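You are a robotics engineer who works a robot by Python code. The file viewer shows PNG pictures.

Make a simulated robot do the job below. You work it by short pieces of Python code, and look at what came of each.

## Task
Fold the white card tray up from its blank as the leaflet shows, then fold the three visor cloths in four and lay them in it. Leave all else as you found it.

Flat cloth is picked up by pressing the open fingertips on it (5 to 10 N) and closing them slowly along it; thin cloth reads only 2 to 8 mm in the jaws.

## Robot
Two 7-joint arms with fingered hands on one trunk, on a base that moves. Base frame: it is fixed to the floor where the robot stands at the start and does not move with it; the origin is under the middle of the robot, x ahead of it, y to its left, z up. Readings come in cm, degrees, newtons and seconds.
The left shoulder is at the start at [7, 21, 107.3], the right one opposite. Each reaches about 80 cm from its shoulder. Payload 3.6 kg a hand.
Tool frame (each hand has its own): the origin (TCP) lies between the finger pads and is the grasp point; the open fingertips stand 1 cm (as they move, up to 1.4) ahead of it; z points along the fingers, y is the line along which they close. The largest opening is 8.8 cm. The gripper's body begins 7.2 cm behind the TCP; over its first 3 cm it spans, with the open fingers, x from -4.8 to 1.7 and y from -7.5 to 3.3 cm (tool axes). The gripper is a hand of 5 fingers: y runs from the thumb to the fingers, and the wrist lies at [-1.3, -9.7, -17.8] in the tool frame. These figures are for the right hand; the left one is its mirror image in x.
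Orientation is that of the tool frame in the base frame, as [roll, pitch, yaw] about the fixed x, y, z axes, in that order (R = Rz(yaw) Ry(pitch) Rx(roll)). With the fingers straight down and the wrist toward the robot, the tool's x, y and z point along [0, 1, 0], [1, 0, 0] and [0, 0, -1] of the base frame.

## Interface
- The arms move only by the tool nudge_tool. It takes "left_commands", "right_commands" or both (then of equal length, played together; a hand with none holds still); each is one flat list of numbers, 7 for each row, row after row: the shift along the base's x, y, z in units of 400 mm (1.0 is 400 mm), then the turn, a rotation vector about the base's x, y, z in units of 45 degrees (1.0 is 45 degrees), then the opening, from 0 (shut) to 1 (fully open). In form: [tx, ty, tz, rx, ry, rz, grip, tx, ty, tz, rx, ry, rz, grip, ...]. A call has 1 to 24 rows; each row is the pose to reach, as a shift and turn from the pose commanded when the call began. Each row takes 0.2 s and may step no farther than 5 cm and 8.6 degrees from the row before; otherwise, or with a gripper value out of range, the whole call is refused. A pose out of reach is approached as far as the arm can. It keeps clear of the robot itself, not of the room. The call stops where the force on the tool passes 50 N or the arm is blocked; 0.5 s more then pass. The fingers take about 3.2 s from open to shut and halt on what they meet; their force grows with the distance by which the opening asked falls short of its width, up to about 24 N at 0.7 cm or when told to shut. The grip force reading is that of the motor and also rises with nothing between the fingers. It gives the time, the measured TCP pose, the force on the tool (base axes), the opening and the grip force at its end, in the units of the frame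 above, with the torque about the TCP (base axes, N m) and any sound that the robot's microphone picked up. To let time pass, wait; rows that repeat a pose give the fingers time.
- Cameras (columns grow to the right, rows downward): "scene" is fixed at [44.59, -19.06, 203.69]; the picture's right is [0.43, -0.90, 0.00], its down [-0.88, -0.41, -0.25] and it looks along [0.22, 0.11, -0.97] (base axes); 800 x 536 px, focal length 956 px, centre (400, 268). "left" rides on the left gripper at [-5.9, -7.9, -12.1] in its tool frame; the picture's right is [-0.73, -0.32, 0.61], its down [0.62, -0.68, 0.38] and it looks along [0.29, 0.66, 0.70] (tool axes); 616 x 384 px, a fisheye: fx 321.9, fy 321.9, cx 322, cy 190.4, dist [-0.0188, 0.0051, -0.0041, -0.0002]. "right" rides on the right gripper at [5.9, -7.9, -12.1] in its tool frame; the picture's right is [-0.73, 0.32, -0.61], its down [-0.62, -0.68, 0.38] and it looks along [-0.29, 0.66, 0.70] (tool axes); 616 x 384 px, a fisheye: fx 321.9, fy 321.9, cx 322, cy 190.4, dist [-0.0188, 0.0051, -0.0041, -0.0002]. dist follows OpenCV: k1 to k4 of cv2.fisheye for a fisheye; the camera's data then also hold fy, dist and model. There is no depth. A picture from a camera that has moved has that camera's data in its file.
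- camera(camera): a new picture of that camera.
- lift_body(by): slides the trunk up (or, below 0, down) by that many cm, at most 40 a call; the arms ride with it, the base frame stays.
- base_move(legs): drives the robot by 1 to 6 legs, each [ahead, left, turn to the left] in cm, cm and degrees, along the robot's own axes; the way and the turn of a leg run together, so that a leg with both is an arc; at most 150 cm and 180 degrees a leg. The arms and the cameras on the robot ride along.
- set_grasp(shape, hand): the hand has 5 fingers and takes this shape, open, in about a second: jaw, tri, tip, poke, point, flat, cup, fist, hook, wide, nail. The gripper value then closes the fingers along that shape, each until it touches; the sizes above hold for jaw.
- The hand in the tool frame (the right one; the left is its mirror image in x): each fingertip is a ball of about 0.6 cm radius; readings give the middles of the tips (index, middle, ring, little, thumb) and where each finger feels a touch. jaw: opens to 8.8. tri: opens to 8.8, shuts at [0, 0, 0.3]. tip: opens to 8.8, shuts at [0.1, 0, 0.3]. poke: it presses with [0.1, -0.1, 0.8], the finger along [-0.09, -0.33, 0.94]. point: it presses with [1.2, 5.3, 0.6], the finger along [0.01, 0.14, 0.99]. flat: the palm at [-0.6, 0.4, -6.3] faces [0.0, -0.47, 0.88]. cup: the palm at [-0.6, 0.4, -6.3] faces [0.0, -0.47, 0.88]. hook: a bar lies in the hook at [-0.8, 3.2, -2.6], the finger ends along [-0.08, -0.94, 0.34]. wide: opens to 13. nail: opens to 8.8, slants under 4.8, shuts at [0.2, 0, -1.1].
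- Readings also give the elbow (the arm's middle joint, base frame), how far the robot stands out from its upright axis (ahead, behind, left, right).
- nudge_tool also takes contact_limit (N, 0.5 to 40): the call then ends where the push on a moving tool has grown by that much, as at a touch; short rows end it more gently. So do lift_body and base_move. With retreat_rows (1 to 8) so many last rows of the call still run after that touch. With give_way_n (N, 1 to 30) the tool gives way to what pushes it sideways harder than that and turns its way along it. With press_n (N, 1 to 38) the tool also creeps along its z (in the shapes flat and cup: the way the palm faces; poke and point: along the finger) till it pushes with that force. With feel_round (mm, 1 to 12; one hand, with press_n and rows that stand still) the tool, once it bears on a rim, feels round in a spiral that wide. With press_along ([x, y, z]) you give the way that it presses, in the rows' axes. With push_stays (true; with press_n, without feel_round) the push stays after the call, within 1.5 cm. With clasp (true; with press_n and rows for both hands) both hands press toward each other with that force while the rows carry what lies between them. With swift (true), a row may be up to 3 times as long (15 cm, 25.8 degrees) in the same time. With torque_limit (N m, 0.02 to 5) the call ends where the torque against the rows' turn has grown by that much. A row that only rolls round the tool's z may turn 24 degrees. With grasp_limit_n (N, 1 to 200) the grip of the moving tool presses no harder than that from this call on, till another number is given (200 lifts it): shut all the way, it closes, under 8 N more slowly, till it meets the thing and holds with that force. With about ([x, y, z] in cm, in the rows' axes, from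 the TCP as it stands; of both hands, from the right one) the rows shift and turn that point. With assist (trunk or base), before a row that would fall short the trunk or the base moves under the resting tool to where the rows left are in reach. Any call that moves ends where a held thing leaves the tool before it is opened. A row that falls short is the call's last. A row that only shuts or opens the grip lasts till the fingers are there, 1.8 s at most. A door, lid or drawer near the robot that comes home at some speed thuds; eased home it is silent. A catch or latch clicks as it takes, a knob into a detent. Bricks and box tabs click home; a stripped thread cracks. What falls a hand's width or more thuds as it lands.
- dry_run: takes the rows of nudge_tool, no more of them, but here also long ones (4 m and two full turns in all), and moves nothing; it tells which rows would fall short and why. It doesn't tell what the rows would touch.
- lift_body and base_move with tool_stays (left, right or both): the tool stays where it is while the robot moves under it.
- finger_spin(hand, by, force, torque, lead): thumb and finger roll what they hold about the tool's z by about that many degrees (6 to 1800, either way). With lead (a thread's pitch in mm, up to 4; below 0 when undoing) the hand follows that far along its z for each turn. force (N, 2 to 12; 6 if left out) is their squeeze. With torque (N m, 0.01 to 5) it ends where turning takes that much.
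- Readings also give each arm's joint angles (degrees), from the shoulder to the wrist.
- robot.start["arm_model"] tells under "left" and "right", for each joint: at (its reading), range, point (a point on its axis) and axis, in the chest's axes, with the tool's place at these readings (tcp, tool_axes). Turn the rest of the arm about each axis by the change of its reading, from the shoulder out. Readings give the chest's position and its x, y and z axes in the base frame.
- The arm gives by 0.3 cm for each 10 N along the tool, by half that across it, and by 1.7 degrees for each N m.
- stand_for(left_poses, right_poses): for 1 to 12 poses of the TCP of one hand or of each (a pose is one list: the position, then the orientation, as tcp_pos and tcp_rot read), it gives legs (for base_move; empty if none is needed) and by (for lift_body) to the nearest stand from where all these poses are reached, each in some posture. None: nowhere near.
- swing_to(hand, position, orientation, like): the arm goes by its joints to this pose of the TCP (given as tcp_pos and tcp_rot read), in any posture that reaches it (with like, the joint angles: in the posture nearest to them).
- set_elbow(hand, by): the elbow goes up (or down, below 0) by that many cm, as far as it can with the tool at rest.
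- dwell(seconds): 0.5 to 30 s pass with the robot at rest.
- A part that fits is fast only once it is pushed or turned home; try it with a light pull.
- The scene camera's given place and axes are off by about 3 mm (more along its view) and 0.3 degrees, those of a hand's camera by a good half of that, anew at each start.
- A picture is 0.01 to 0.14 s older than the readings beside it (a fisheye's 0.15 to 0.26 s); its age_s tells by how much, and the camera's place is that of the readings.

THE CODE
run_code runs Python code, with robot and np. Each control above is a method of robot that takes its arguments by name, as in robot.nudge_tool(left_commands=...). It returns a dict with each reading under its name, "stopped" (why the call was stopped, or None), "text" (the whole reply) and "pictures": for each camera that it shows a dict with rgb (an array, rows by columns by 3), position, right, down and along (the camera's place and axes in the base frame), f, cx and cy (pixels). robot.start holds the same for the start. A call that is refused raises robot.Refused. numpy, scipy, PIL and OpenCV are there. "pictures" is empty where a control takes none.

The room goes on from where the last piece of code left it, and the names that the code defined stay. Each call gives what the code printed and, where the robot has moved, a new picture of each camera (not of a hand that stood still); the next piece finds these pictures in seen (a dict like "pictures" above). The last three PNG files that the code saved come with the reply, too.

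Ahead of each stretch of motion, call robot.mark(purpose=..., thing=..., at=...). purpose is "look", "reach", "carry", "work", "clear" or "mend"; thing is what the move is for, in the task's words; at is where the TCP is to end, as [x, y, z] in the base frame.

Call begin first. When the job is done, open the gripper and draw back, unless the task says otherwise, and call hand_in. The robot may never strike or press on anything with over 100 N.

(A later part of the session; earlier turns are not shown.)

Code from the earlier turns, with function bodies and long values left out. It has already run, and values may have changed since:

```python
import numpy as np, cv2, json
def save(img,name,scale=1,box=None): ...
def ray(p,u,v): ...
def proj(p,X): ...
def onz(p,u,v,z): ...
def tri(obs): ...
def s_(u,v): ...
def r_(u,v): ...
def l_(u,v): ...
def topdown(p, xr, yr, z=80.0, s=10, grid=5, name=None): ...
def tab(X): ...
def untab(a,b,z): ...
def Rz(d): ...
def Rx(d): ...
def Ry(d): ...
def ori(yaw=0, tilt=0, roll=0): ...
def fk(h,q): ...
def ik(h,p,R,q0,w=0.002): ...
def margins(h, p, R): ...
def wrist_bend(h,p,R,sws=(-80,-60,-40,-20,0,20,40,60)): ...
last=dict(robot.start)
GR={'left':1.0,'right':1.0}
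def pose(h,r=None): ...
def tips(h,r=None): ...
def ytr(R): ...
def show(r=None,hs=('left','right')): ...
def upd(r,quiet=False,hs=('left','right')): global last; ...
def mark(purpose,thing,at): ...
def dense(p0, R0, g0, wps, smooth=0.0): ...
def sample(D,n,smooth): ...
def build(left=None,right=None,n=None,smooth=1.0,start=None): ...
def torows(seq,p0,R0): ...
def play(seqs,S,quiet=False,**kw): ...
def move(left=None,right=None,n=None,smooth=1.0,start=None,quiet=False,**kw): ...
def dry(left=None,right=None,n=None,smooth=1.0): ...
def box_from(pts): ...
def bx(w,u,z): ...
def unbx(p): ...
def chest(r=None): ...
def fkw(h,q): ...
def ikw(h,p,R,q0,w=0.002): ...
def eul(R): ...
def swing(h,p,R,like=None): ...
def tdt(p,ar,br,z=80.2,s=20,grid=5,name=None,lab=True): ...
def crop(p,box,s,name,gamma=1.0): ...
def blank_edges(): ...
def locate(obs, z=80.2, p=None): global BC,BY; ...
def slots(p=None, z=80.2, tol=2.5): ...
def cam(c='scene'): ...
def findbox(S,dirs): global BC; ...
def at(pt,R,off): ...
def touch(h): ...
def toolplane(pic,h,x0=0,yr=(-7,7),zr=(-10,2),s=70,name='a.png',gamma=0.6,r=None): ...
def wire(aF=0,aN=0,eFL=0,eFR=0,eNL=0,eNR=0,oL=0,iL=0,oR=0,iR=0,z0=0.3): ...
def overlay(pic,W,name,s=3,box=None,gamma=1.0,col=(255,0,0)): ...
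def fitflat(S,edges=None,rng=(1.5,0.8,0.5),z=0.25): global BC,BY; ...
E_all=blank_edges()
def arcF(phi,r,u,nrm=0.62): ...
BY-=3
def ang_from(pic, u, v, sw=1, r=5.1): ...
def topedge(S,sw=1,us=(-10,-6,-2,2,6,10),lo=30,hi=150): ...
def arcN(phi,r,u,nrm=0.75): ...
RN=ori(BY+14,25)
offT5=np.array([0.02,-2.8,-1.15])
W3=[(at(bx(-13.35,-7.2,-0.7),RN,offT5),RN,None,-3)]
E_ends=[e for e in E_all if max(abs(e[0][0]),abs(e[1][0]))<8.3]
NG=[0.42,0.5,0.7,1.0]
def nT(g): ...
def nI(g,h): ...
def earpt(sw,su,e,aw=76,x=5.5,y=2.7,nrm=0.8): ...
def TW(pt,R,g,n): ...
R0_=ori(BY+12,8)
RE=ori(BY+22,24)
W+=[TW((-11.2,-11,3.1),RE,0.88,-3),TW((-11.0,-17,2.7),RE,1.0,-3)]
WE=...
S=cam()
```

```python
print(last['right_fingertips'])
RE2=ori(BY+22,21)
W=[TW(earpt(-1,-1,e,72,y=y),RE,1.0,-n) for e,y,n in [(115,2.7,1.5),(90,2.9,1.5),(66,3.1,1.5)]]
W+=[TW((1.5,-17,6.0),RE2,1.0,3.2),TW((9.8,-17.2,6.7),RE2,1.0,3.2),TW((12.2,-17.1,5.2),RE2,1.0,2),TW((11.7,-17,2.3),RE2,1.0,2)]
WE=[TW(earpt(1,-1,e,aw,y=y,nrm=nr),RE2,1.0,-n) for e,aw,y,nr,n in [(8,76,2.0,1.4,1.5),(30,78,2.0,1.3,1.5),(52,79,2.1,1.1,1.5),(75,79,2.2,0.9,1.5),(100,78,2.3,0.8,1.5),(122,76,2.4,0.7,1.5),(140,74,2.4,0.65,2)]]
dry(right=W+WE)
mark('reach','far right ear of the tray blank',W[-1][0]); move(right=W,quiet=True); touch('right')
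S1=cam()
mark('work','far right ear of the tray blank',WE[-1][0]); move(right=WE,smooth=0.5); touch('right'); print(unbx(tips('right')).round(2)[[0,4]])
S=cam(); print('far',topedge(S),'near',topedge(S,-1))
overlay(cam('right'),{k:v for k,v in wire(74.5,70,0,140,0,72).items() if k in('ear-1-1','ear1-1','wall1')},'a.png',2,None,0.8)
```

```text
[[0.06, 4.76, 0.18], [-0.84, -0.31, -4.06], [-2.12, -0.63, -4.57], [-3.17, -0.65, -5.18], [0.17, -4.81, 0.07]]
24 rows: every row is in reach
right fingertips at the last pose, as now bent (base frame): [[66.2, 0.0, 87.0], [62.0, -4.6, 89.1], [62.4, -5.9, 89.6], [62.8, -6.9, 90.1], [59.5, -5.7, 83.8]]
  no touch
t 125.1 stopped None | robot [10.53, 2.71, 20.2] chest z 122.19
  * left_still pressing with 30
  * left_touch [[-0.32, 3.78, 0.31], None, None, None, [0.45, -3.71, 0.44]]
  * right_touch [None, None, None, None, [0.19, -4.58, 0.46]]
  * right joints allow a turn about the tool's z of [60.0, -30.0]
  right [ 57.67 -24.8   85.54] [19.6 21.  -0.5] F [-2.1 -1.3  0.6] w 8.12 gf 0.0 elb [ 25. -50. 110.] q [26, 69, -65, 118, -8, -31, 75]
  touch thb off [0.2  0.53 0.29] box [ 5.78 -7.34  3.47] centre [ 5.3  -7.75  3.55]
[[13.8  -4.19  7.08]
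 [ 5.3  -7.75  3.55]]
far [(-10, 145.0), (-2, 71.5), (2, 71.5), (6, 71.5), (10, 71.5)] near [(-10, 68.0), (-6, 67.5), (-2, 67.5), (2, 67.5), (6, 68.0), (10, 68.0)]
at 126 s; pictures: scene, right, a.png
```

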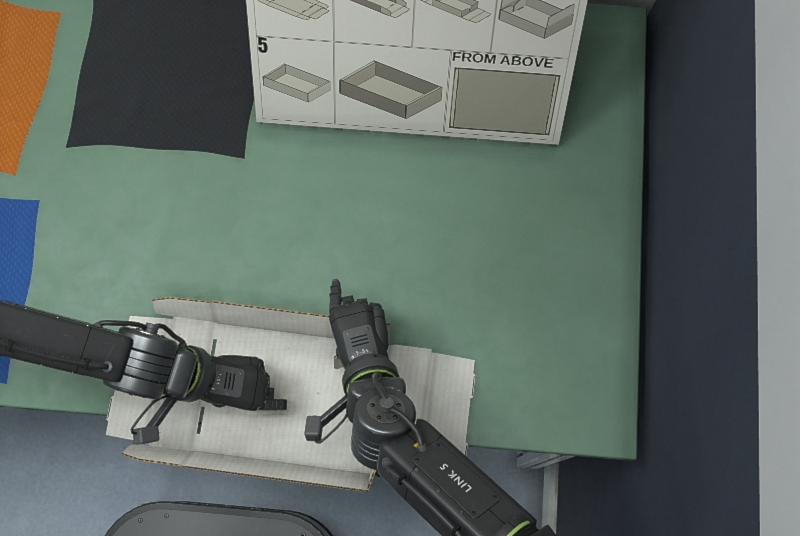

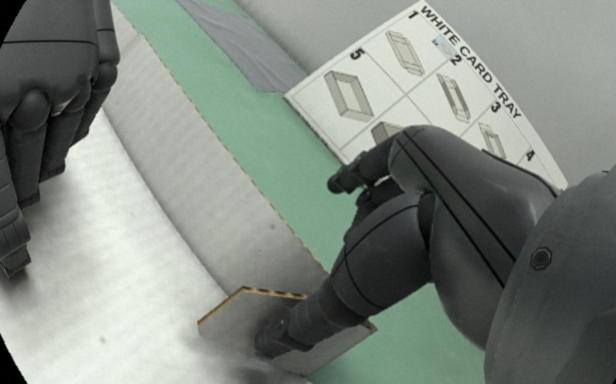

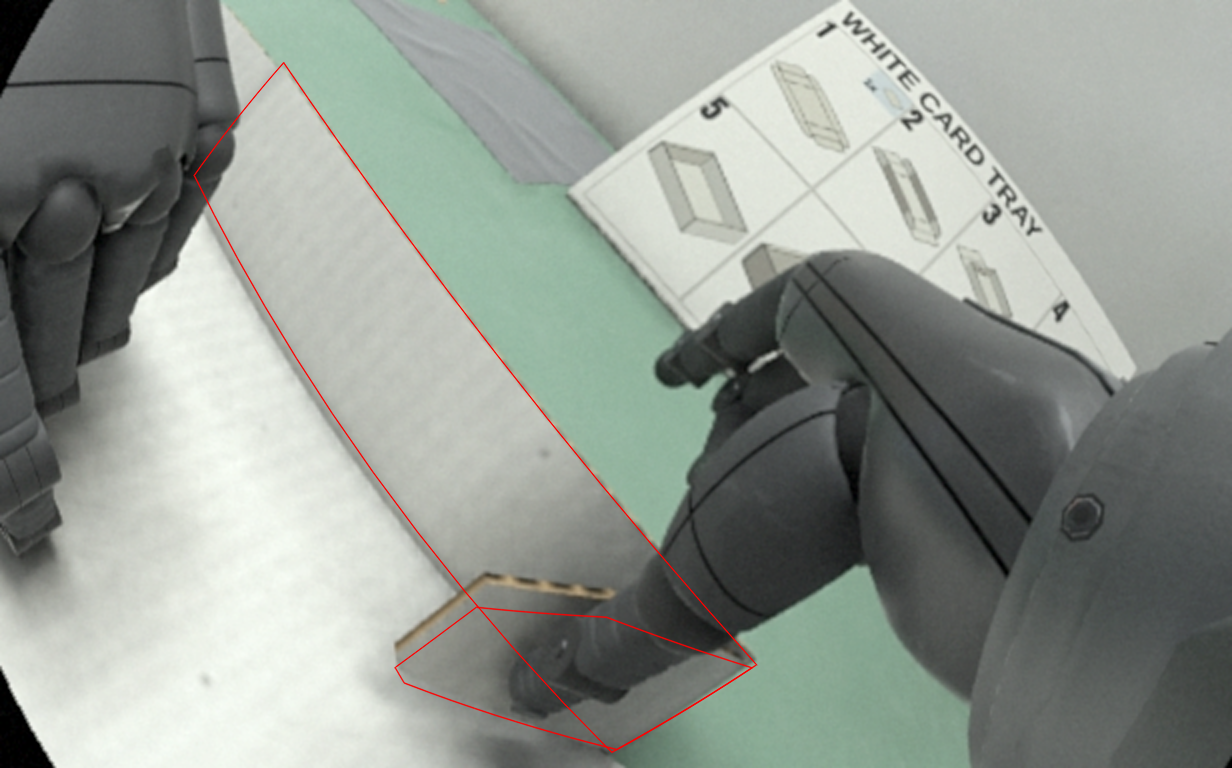

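```python
W1=[TW(earpt(1,-1,e,75,y=y,nrm=nr),RE2,1.0,-n) for e,y,nr,n in [(115,2.4,0.75,1.5),(92,2.8,0.85,1.5),(72,3.6,0.9,1.5),(68,6.0,1.0,1.5)]]
RhR=ori(BY+80,0.3); qR=bx(0.4,-5.6,0.72)
WR=[(bx(2.5,-8,9.3),ori(BY+48,11),0.85,-4),(qR+[0,0,5.2],ori(BY+72,2),0.7,-4),(qR+[0,0,0.5],RhR,0.7,-4)]
pl,Rl=pose('left'); REL=ori(BY-55,24)
WL=[(pl+[0,0.5,4],None,0.75,-2),(pl+[-1.5,3,8],ori(BY-78,9),0.85,-2.5),TW((-11.3,17,7.5),REL,1.0,-4.5),TW((-11.6,17,2.6),REL,1.0,-3)]
WEL=[TW(earpt(-1,1,e,aw),ori(BY+yw,24),1.0,-n) for e,aw,yw,n in [(8,69,-52,1),(30,71,-48,1.5),(52,72,-44,1.5),(75,72,-40,1.5),(100,71,-36,1.5),(122,69,-33,1.5),(143,68,-30,2)]]
mark('clear','far right ear of the tray blank',W1[-1][0]); move(right=W1,quiet=True)
r=dry(left=WL,right=WR)
if 'every row' in r['text']:
    mark('reach','near left ear of the tray blank',WL[-1][0]); move(left=WL,right=WR,quiet=True)
    mark('work','tray blank, held down',qR); move(right=[(None,None,None,-4)],press_n=22,push_stays=True); touch('right'); show(hs=('left',)); touch('left')
    dry(left=WEL)
    S=cam(); fitflat(S,E_ends); print('far',topedge(S),'near',topedge(S,-1))
```

```text
12 rows: every row is in reach
left fingertips at the last pose, as now bent (base frame): [[41.5, 7.9, 85.4], [37.9, 11.6, 87.1], [38.3, 13.0, 87.6], [38.6, 13.9, 88.0], [36.3, 12.1, 82.4]]
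right fingertips at the last pose, as now bent (base frame): [[53.2, -0.7, 81.1], [54.7, -5.7, 85.2], [56.0, -5.8, 85.8], [57.0, -5.7, 86.4], [54.5, -10.5, 81.1]]
t 132.5 stopped None | robot [10.53, 2.71, 20.2] chest z 122.29
  * left_mean force [1.11, -0.78, -0.1]
  * right_mean force [-1.19, -1.18, 14.63]
  * right_still pressing with 22
  * right_touch [[0.35, 3.9, 0.42], None, None, None, [-0.42, -3.78, 0.46]]
  * right joints allow a turn about the tool's z of [10.0, -190.0]
  right [ 48.57 -23.96  80.69] [76.8  0.  -0.3] F [-1.8 -1.7 23.2] w 6.08 gf 0.0 elb [ 29. -50. 114.] q [53, 69, -92, 109, 97, -32, -54]
  touch idx off [0.3  0.23 0.69] box [ 0.89 -1.65  0.27] centre [ 1.14 -1.93  0.96]
  touch thb off [-0.42  0.05  0.83] box [ 0.24 -9.34  0.23] centre [-0.18 -9.31  1.06]
t 132.5 stopped None | robot [10.53, 2.71, 20.2] chest z 122.29
  * left_mean force [1.11, -0.78, -0.1]
  * right_mean force [-1.19, -1.18, 14.63]
  * right_still pressing with 22
  * right_touch [[0.35, 3.9, 0.42], None, None, None, [-0.42, -3.78, 0.46]]
  * right joints allow a turn about the tool's z of [10.0, -190.0]
  left [39.77 -4.37 83.57] [-57.6  24.4  -0.3] F [ 0.7 -1.  -0.2] w 8.4 gf 0.1 elb [ 29.  39. 101.] q [27, 44, -89, 128, -17, -36, 54]
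  no touch
11 rows: every row is in reach
left fingertips at the last pose, as now bent (base frame): [[52.7, 3.3, 88.1], [46.7, 5.3, 89.9], [46.4, 6.8, 90.4], [46.4, 7.7, 90.8], [43.9, 5.2, 84.2]]
box [ 48.31 -18.39  80.  ] -2.68 24 pts, res 0.008
far [(-10, 71.0), (-6, 70.5), (-2, 70.5), (2, 70.5), (6, 70.5), (10, 71.0)] near [(-10, 68.0), (-6, 67.5), (-2, 67.5), (2, 68.0), (6, 68.0), (10, 68.5)]
at 133 s; pictures: scene, right, left
```

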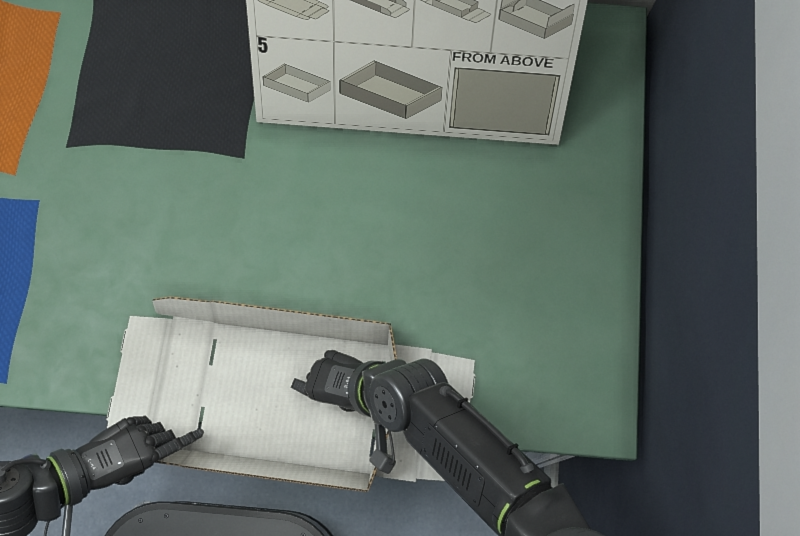

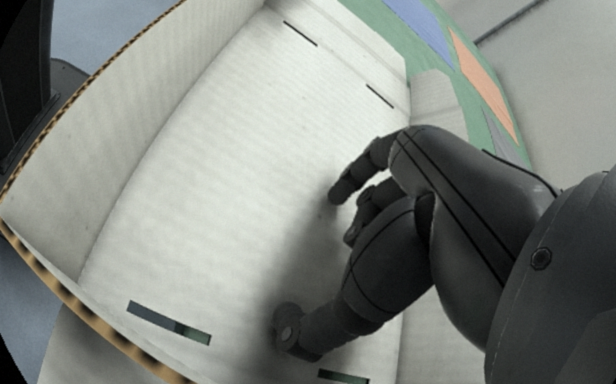

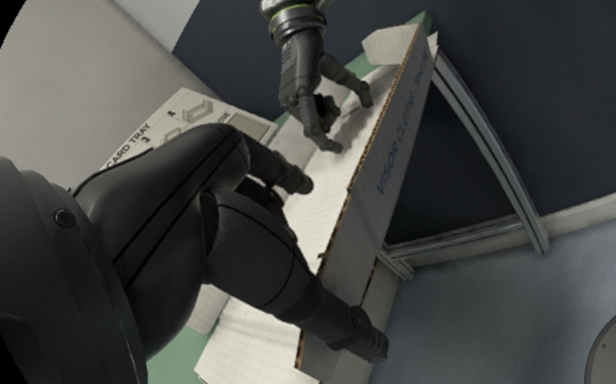

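```python
Wd=wire(70.5,68,0,72,0,72)
overlay(seen['scene'],Wd,'a.png',4,(300,300,500,510),0.9)
overlay(seen['left'],{k:v for k,v in Wd.items() if k in('ear-1-1','ear1-1','wall-1')},'b.png',6,(330,0,460,130),0.7)
mark('work','near left ear of the tray blank',WEL[-1][0]); move(left=WEL,smooth=0.5); touch('left'); print(unbx(tips('left')).round(2)[[0,4]])
```

```text
t 136.0 stopped None | robot [10.54, 2.71, 20.2] chest z 122.25
  * left_touch [None, None, None, None, [-0.5, -5.68, 0.01]]
  * right_still pressing with 22
  * right_touch [[0.3, 3.81, 0.43], None, None, None, [-0.41, -3.86, 0.37]]
  * left joints allow a turn about the tool's z of [110.0, -50.0]
  left [ 46.73 -13.08  86.34] [-32.9  23.7   0. ] F [ 1.2 -0.7  0.5] w 8.4 gf 0.1 elb [32. 26. 95.] q [27, 17, -83, 117, -22, -68, 62]
  touch thb off [-0.52 -0.28  0.14] box [-6.57  7.42  4.05] centre [-6.13  7.77  4.29]
[[ 1.97  2.95  8.12]
 [-6.13  7.77  4.29]]
at 136 s; pictures: scene, left, a.png, b.png
```

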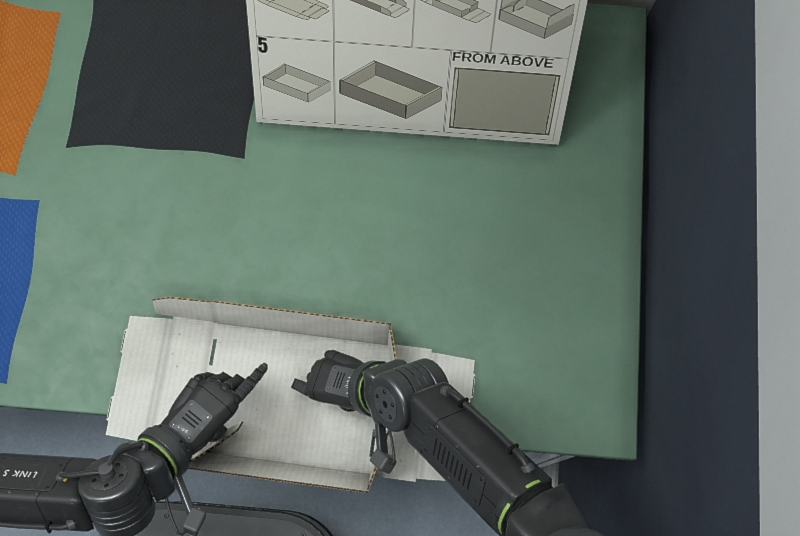

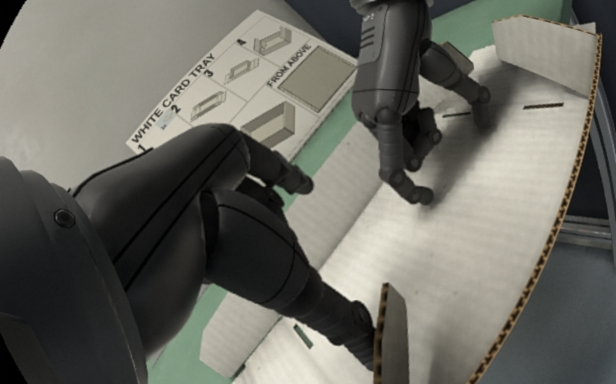

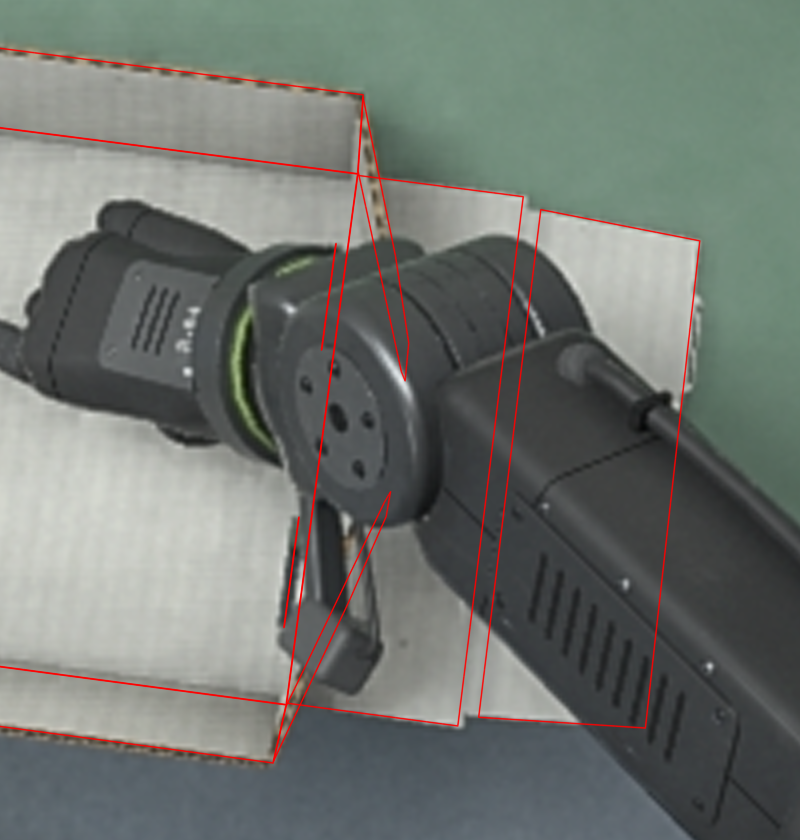

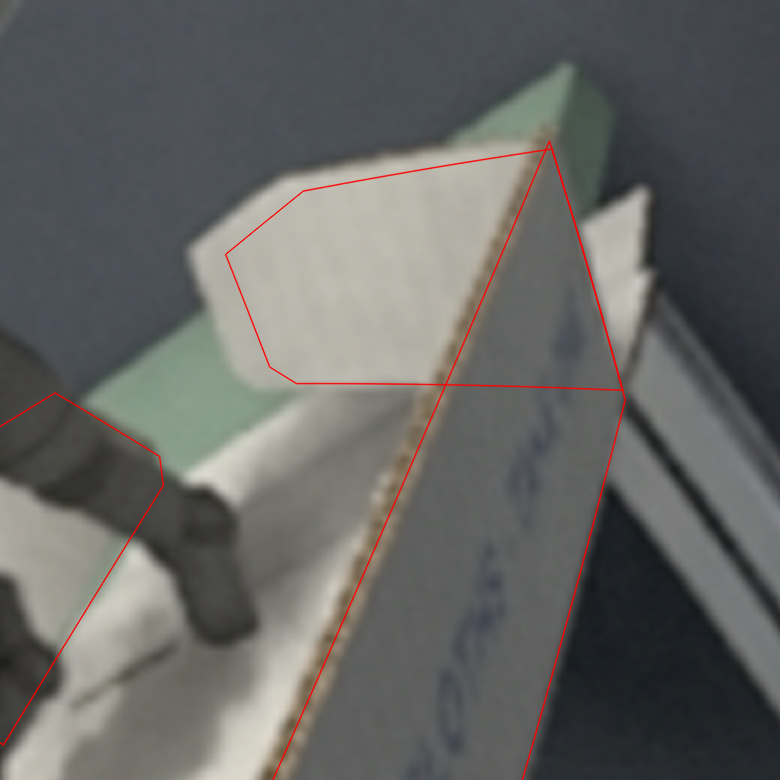

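```python
Ra=ori(BY-32,24); Rb=ori(BY-32,21)
W=[TW(earpt(-1,1,e,69,y=y),Ra,1.0,-n) for e,y,n in [(115,2.7,1.5),(90,2.9,1.5),(66,3.1,1.5)]]
W+=[TW((1.5,17,6.2),Rb,1.0,3.2),TW((10.0,17.2,6.7),Rb,1.0,3.2),TW((12.4,17.1,5.2),Rb,1.0,2),TW((11.9,17,2.3),Rb,1.0,2)]
WE=[TW(earpt(1,1,e,aw,y=y,nrm=nr),Rb,1.0,-n) for e,aw,y,nr,n in [(8,72,2.0,1.4,1.5),(30,74,2.0,1.3,1.5),(52,75,2.1,1.1,1.5),(75,75,2.2,0.9,1.5),(100,74,2.3,0.8,1.5),(122,72,2.4,0.7,1.5),(141,70,2.4,0.65,2)]]
r=dry(left=W+WE)
if 'every row' in r['text']:
    mark('reach','far left ear of the tray blank',W[-1][0]); move(left=W,quiet=True); touch('left')
    mark('work','far left ear of the tray blank',WE[-1][0]); move(left=WE,smooth=0.5); touch('left'); print(unbx(tips('left')).round(2)[[0,4]])
```

```text
24 rows: every row is in reach
left fingertips at the last pose, as now bent (base frame): [[63.6, 6.6, 87.3], [57.7, 8.8, 89.3], [57.6, 10.3, 89.9], [57.6, 11.2, 90.3], [54.3, 8.9, 83.9]]
  no touch
t 141.8 stopped None | robot [10.53, 2.71, 20.2] chest z 122.28
  * left_touch [None, None, None, None, [-0.12, -4.74, 0.45]]
  * right_still pressing with 22
  * right_touch [[0.31, 3.76, 0.38], None, None, None, [-0.43, -3.77, 0.44]]
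  * left joints allow a turn about the tool's z of [70.0, -50.0]
  left [ 58.16 -13.68  85.71] [-34.6  20.9  -0.2] F [ 0.3 -0.4 -0.2] w 8.12 gf 0.1 elb [38. 24. 99.] q [39, 14, -77, 99, -4, -54, 56]
  touch thb off [-0.01  0.5   0.38] box [5.93 7.33 3.6 ] centre [5.43 7.65 3.78]
[[13.41  2.73  7.27]
 [ 5.43  7.65  3.78]]
at 142 s; pictures: scene, left
```

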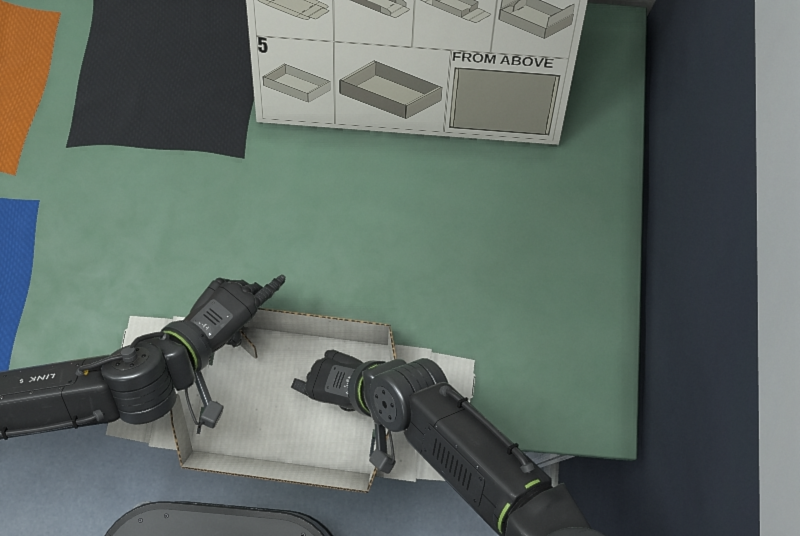

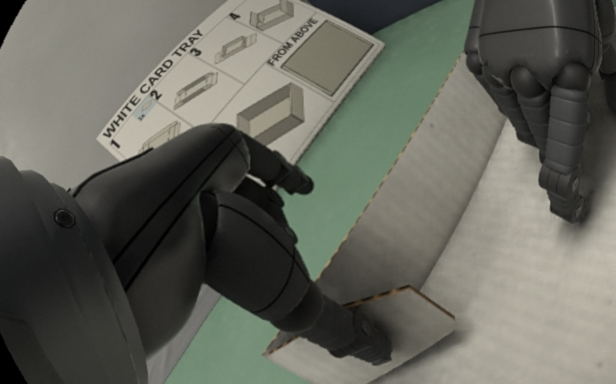

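```python
def jT(g): return np.array([0,-(0.68+4.35*g),0.3-0.18*g])
def jF(g,h='left'): return np.array([0.9*(1 if h=='left' else -1),0.62+4.4*g,0.3])
def JT(pt,R,g,n): return (at(bx(*pt),R,jT(g)),R,g,n)
def flap(al,be,r,nrm=0.0,su=1):
    # point on the inner wall, r from its crease, nrm off its outer face's side; returns (u,z)
    dv=lambda g:np.array([np.cos(np.radians(g)),np.sin(np.radians(g))]); th=al+2*be
    q=np.array([11.54,0.2])+dv(al)*5.45+dv(al+be)*0.62+dv(th)*r+dv(th-90)*nrm
    return np.array([q[0]*su,q[1]])
W1=[TW(earpt(1,1,e,71,y=y,nrm=nr),Rb,1.0,-n) for e,y,nr,n in [(115,2.4,0.75,1.5),(92,2.8,0.85,1.5),(72,3.6,0.9,1.5),(66,6.0,1.0,1.5)]]
W1+=[TW((1.5,18,8.0),ori(BY-42,28),1.0,-2)]
RA=ori(BY-60,42); gA=0.45
W2=[JT((-6,24.5,5),ori(BY-55,38),0.6,-4),JT((-7.9,24.6,1.0),RA,gA,-3),JT((-7.9,24.4,-1.4),RA,gA,-2)]
r=dry(left=W1+W2)
if 'every row' in r['text']:
    mark('clear','far left ear of the tray blank',W1[-1][0]); move(left=W1,quiet=True)
    mark('reach','left end wall of the tray blank',W2[-1][0]); upd(robot.set_grasp(shape='jaw',hand='left'),True); GR['left']=1.0
    move(left=W2); touch('left'); print(last['left_fingertips']); print(unbx(tips('left')).round(2))
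```

```text
17 rows: every row is in reach
left fingertips at the last pose, as now bent (base frame): [[40.7, 16.9, 83.6], [36.3, 21.8, 83.4], [36.7, 23.3, 83.7], [37.1, 24.2, 84.1], [35.1, 21.8, 77.1]]
t 148.1 stopped None | robot [10.54, 2.71, 20.2] chest z 122.21
  * right_still pressing with 22
  * right_touch [[0.32, 3.8, 0.45], None, None, None, [-0.38, -3.81, 0.37]]
  * left joints allow a turn about the tool's z of [230.0, -110.0]
  left [42.39  4.74 80.53] [-62.4  42.1  -0.3] F [ 1.2 -1.6  0.3] w 3.78 gf 0.0 elb [ 16.  41. 100.] q [-10, 48, -44, 111, -31, 17, 53]
  no touch
[[-0.52, 2.45, 0.33], [0.98, 2.64, 0.31], [2.31, 2.64, 0.07], [3.63, 2.83, -0.95], [0.0, -2.59, 0.4]]
[[-6.42 20.81  1.93]
 [-5.05 21.45  2.07]
 [-3.98 22.25  2.24]
 [-3.11 23.39  3.12]
 [-7.83 24.26 -1.5 ]]
at 148 s; pictures: scene, left
```

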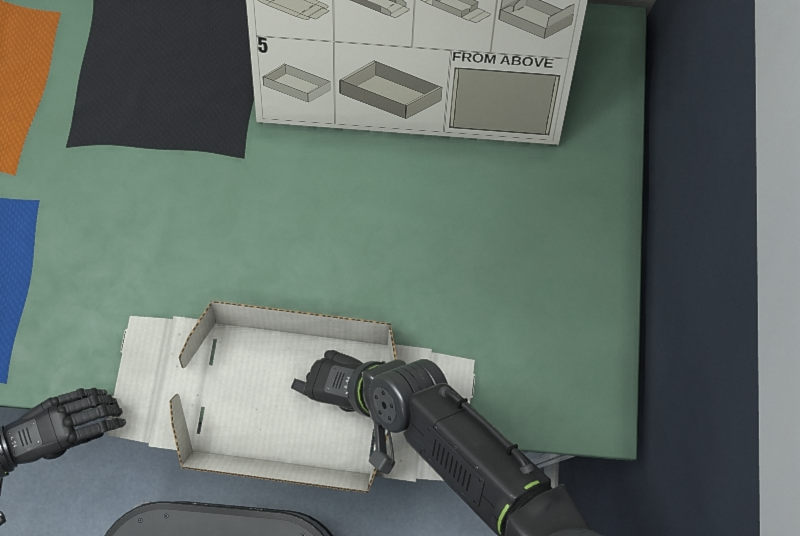

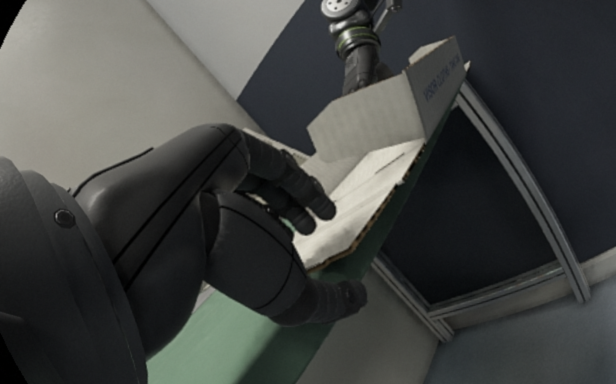

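```python
def stageA(su,yaw0,yaw1,w0,w1,g=0.45,tl=42):
    W=[JT((w0,22.5*su,-1.35),ori(BY+yaw0,tl),g,-3)]
    L=[(8,3),(18,7),(30,12),(43,16),(56,20),(66,24),(73,29),(78,35)]
    for i,(al,be) in enumerate(L):
        th=al+2*be; s=max(0,(i-0.5))/(len(L)-1.5)
        if th<56: q=flap(al,be,5.25)-np.array([0.45 if th<40 else 0.2,1.4 if th<40 else 1.5])
        else: q=flap(al,be,4.0,0.85)
        W.append(JT((w0+(w1-w0)*s,q[0]*su,q[1]),ori(BY+yaw0+(yaw1-yaw0)*s,tl),g,-2))
    return W
WA=stageA(1,-60,-80,-7.0,-4.5)
for w in WA: print(unbx(w[0]+w[1]@jT(0.45)).round(1),end=' ')
r=dry(left=WA)
if 'every row' in r['text']:
    mark('work','left end wall of the tray blank',WA[-1][0])
    move(left=WA[:4],smooth=0.5,contact_limit=8); touch('left')
```

```text
[-7.  22.5 -1.3] [-7.  22.2  0.9] [-6.8 21.3  3.5] [-6.4 19.6  6.1] [-6.  17.7  8.1] [-5.7 15.2  9.4] [-5.3 12.9  9.8] [-4.9 11.   9.6] [-4.5  9.5  8.9] 19 rows: every row is in reach
left fingertips at the last pose, as now bent (base frame): [[45.9, 3.8, 92.3], [47.2, 4.3, 92.4], [48.3, 5.2, 92.6], [49.2, 6.2, 93.5], [44.6, 7.3, 88.9]]
t 152.8 stopped None | robot [10.54, 2.71, 20.2] chest z 122.21
  * left_touch [None, None, None, None, [-0.17, -1.99, 0.23]]
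  * right_still pressing with 22
  * right_touch [[0.26, 3.78, 0.38], None, None, None, [-0.52, -3.74, 0.44]]
  * left joints allow a turn about the tool's z of [240.0, -120.0]
  left [ 4.347e+01 -6.000e-02  8.794e+01] [-67.3  42.2   0.1] F [ 0.3 -0.7 -1.8] w 3.81 gf 0.0 elb [ 24.  43. 103.] q [14, 54, -65, 123, -30, 2, 63]
  touch thb off [-0.15  0.46 -0.06] box [-6.41 19.21  6.43] centre [-6.4  19.54  6.08]
at 153 s; pictures: scene, left
```

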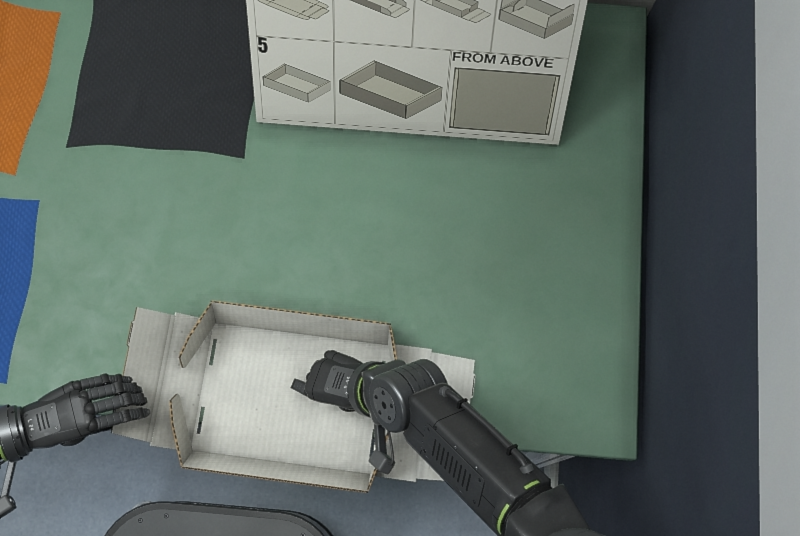

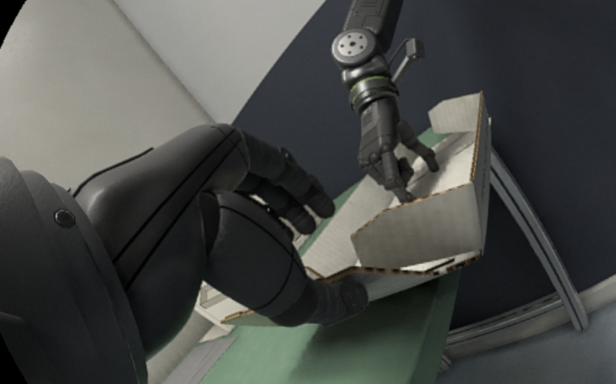

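```python
Wd=wire(70.5,68,66,75,72,75,30,24)
overlay(seen['left'],{k:v for k,v in Wd.items() if k in('ear-11','out1','in1')},'a.png',4,(270,170,510,340),0.7)
overlay(seen['scene'],Wd,'b.png',5,(90,285,250,480),0.9)
```

```text
at 153 s; pictures: a.png, b.png
```

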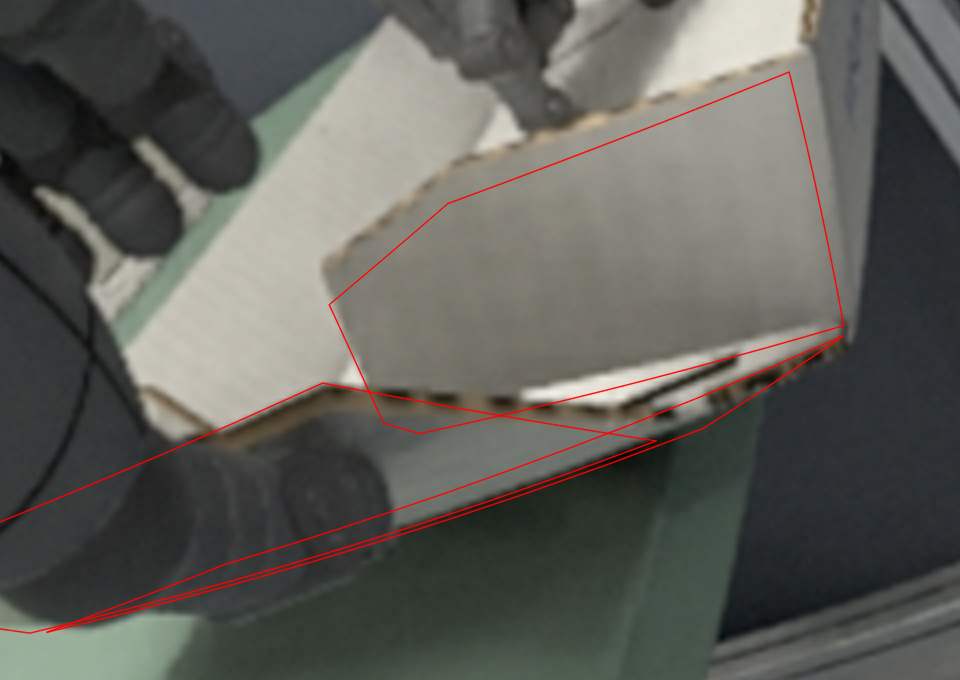

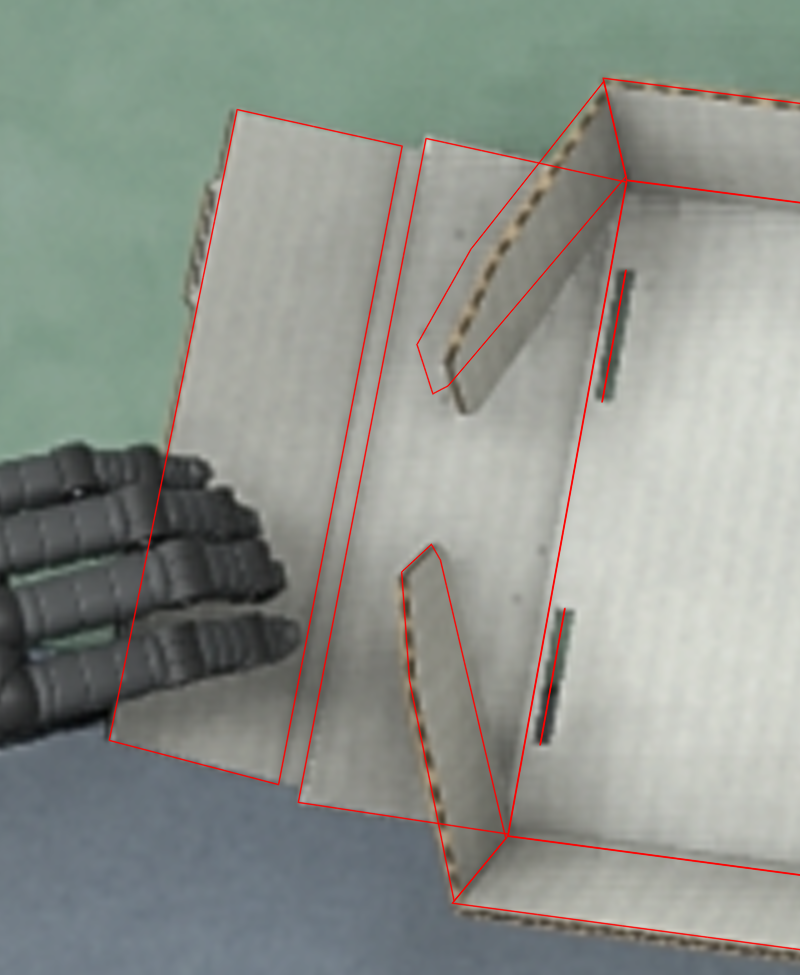

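```python
move(left=WA[4:],smooth=0.5,contact_limit=8); touch('left')
S=cam(); print('far',topedge(S,us=(-6,0,6)),'near',topedge(S,-1,us=(-6,0,6)))
Wd=wire(70.5,67,84,84,72,75,78,70)
overlay(cam('left'),{k:v for k,v in Wd.items() if k in('ear-11','out1','in1')},'a.png',3,(250,150,600,384),0.7)
overlay(S,Wd,'b.png',5,(110,285,270,480),0.9)
```

```text
t 158.1 stopped None | robot [10.53, 2.71, 20.2] chest z 122.21
  * left_touch [None, None, None, None, [-0.42, -3.02, 0.93]]
  * right_still pressing with 22
  * right_touch [[0.14, 3.82, 0.41], None, None, None, [-0.46, -3.78, 0.43]]
  * left joints allow a turn about the tool's z of [260.0, -100.0]
  left [ 44.52 -10.46  91.02] [-82.7  41.7  -0.1] F [-0.8  1.8  2.4] w 3.97 gf 0.0 elb [ 38.  36. 106.] q [50, 38, -95, 116, -18, 0, 67]
  touch thb off [-0.53 -0.34  0.69] box [-4.85  9.28  8.32] centre [-4.36  9.57  9.06]
far [(-6, 68.5), (0, 68.5), (6, 68.5)] near [(-6, 66.0), (0, 66.0), (6, 66.0)]
at 158 s; pictures: scene, left, a.png, b.png
```

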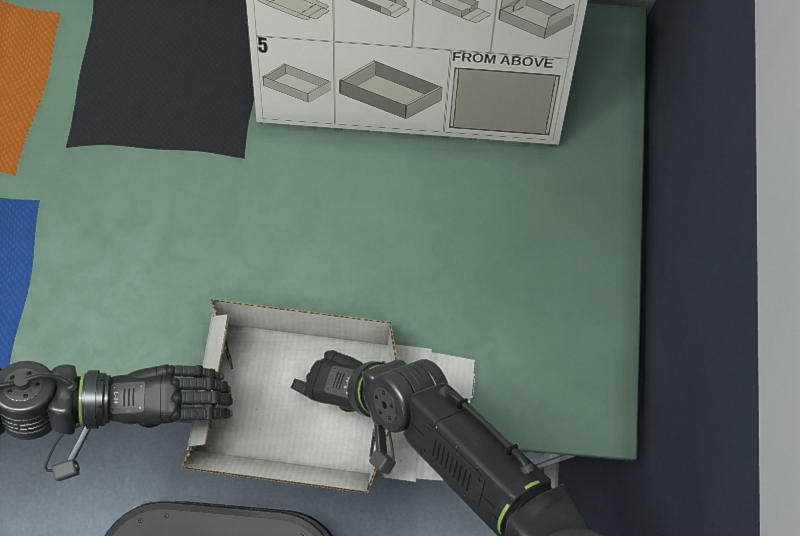

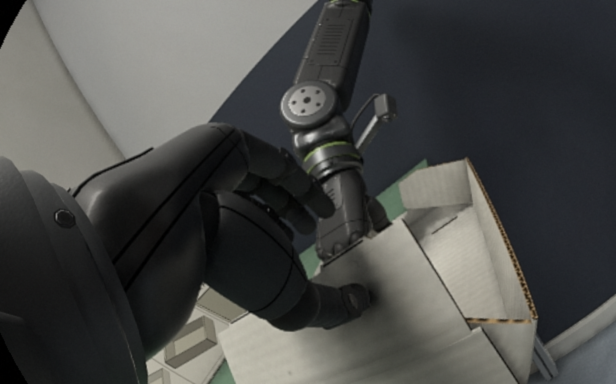

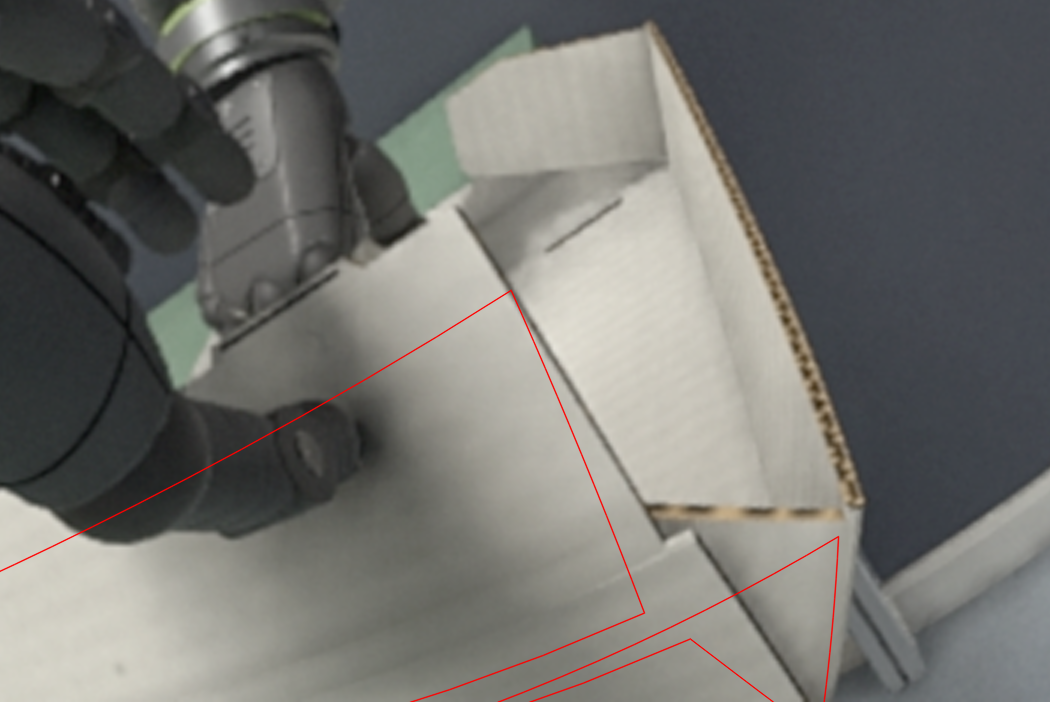

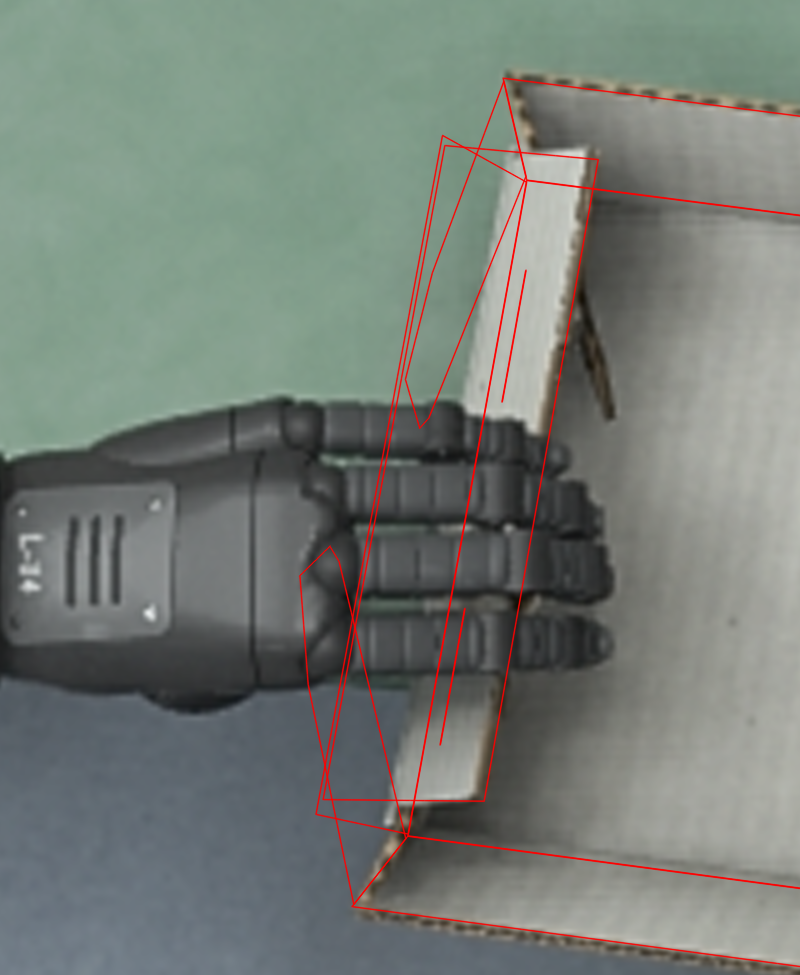

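```python
Lc=cam('left')
def onw(pic,u,v,w):
    o,d=ray(pic,u,v); o=unbx(tab(o)); d=tab(d)@Rz(BY); return (o+d*(w-o[0])/d[0])
for nm,(u,v),w in [('outer top',(250+693/3,150+531/3),-8.5),('inner tip',(250+458/3,150+207/3),-7.8),('inner root',(250+655/3,150+520/3),-8.15)]:
    print(nm,onw(Lc,u-.5,v-.5,w).round(2))
print(tri([(Lc,250+458/3-.5,150+207/3-.5),(S,110+482/5-.5,285+797/5-.5)]), unbx(tab(tri([(Lc,250+458/3-.5,150+207/3-.5),(S,110+482/5-.5,285+797/5-.5)])[0])))
print(unbx(tab(tri([(Lc,250+693/3-.5,150+531/3-.5),(S,110+385/5-.5,285+822/5-.5)])[0])))
Wd=wire(68.5,66,118,118,72,75,95,30)
overlay(Lc,{k:v for k,v in Wd.items() if k in('ear-11','out1','in1')},'a.png',3,(250,150,600,384),0.7)
overlay(S,Wd,'b.png',5,(110,285,270,480),0.9)
crop(cam('right'),(200,0,480,170),4,'c.png',0.8)
```

```text
outer top [-8.5  10.32  5.13]
inner tip [-7.8   7.41 10.36]
inner root [-8.15 10.3   5.67]
(array([41.85474782,  4.70832449, 90.4620576 ]), [0.06, 0.06]) [-7.83972167  7.71400435 10.4620576 ]
[-8.59495446 10.91861923  5.68458544]
at 158 s; pictures: a.png, b.png, c.png
```

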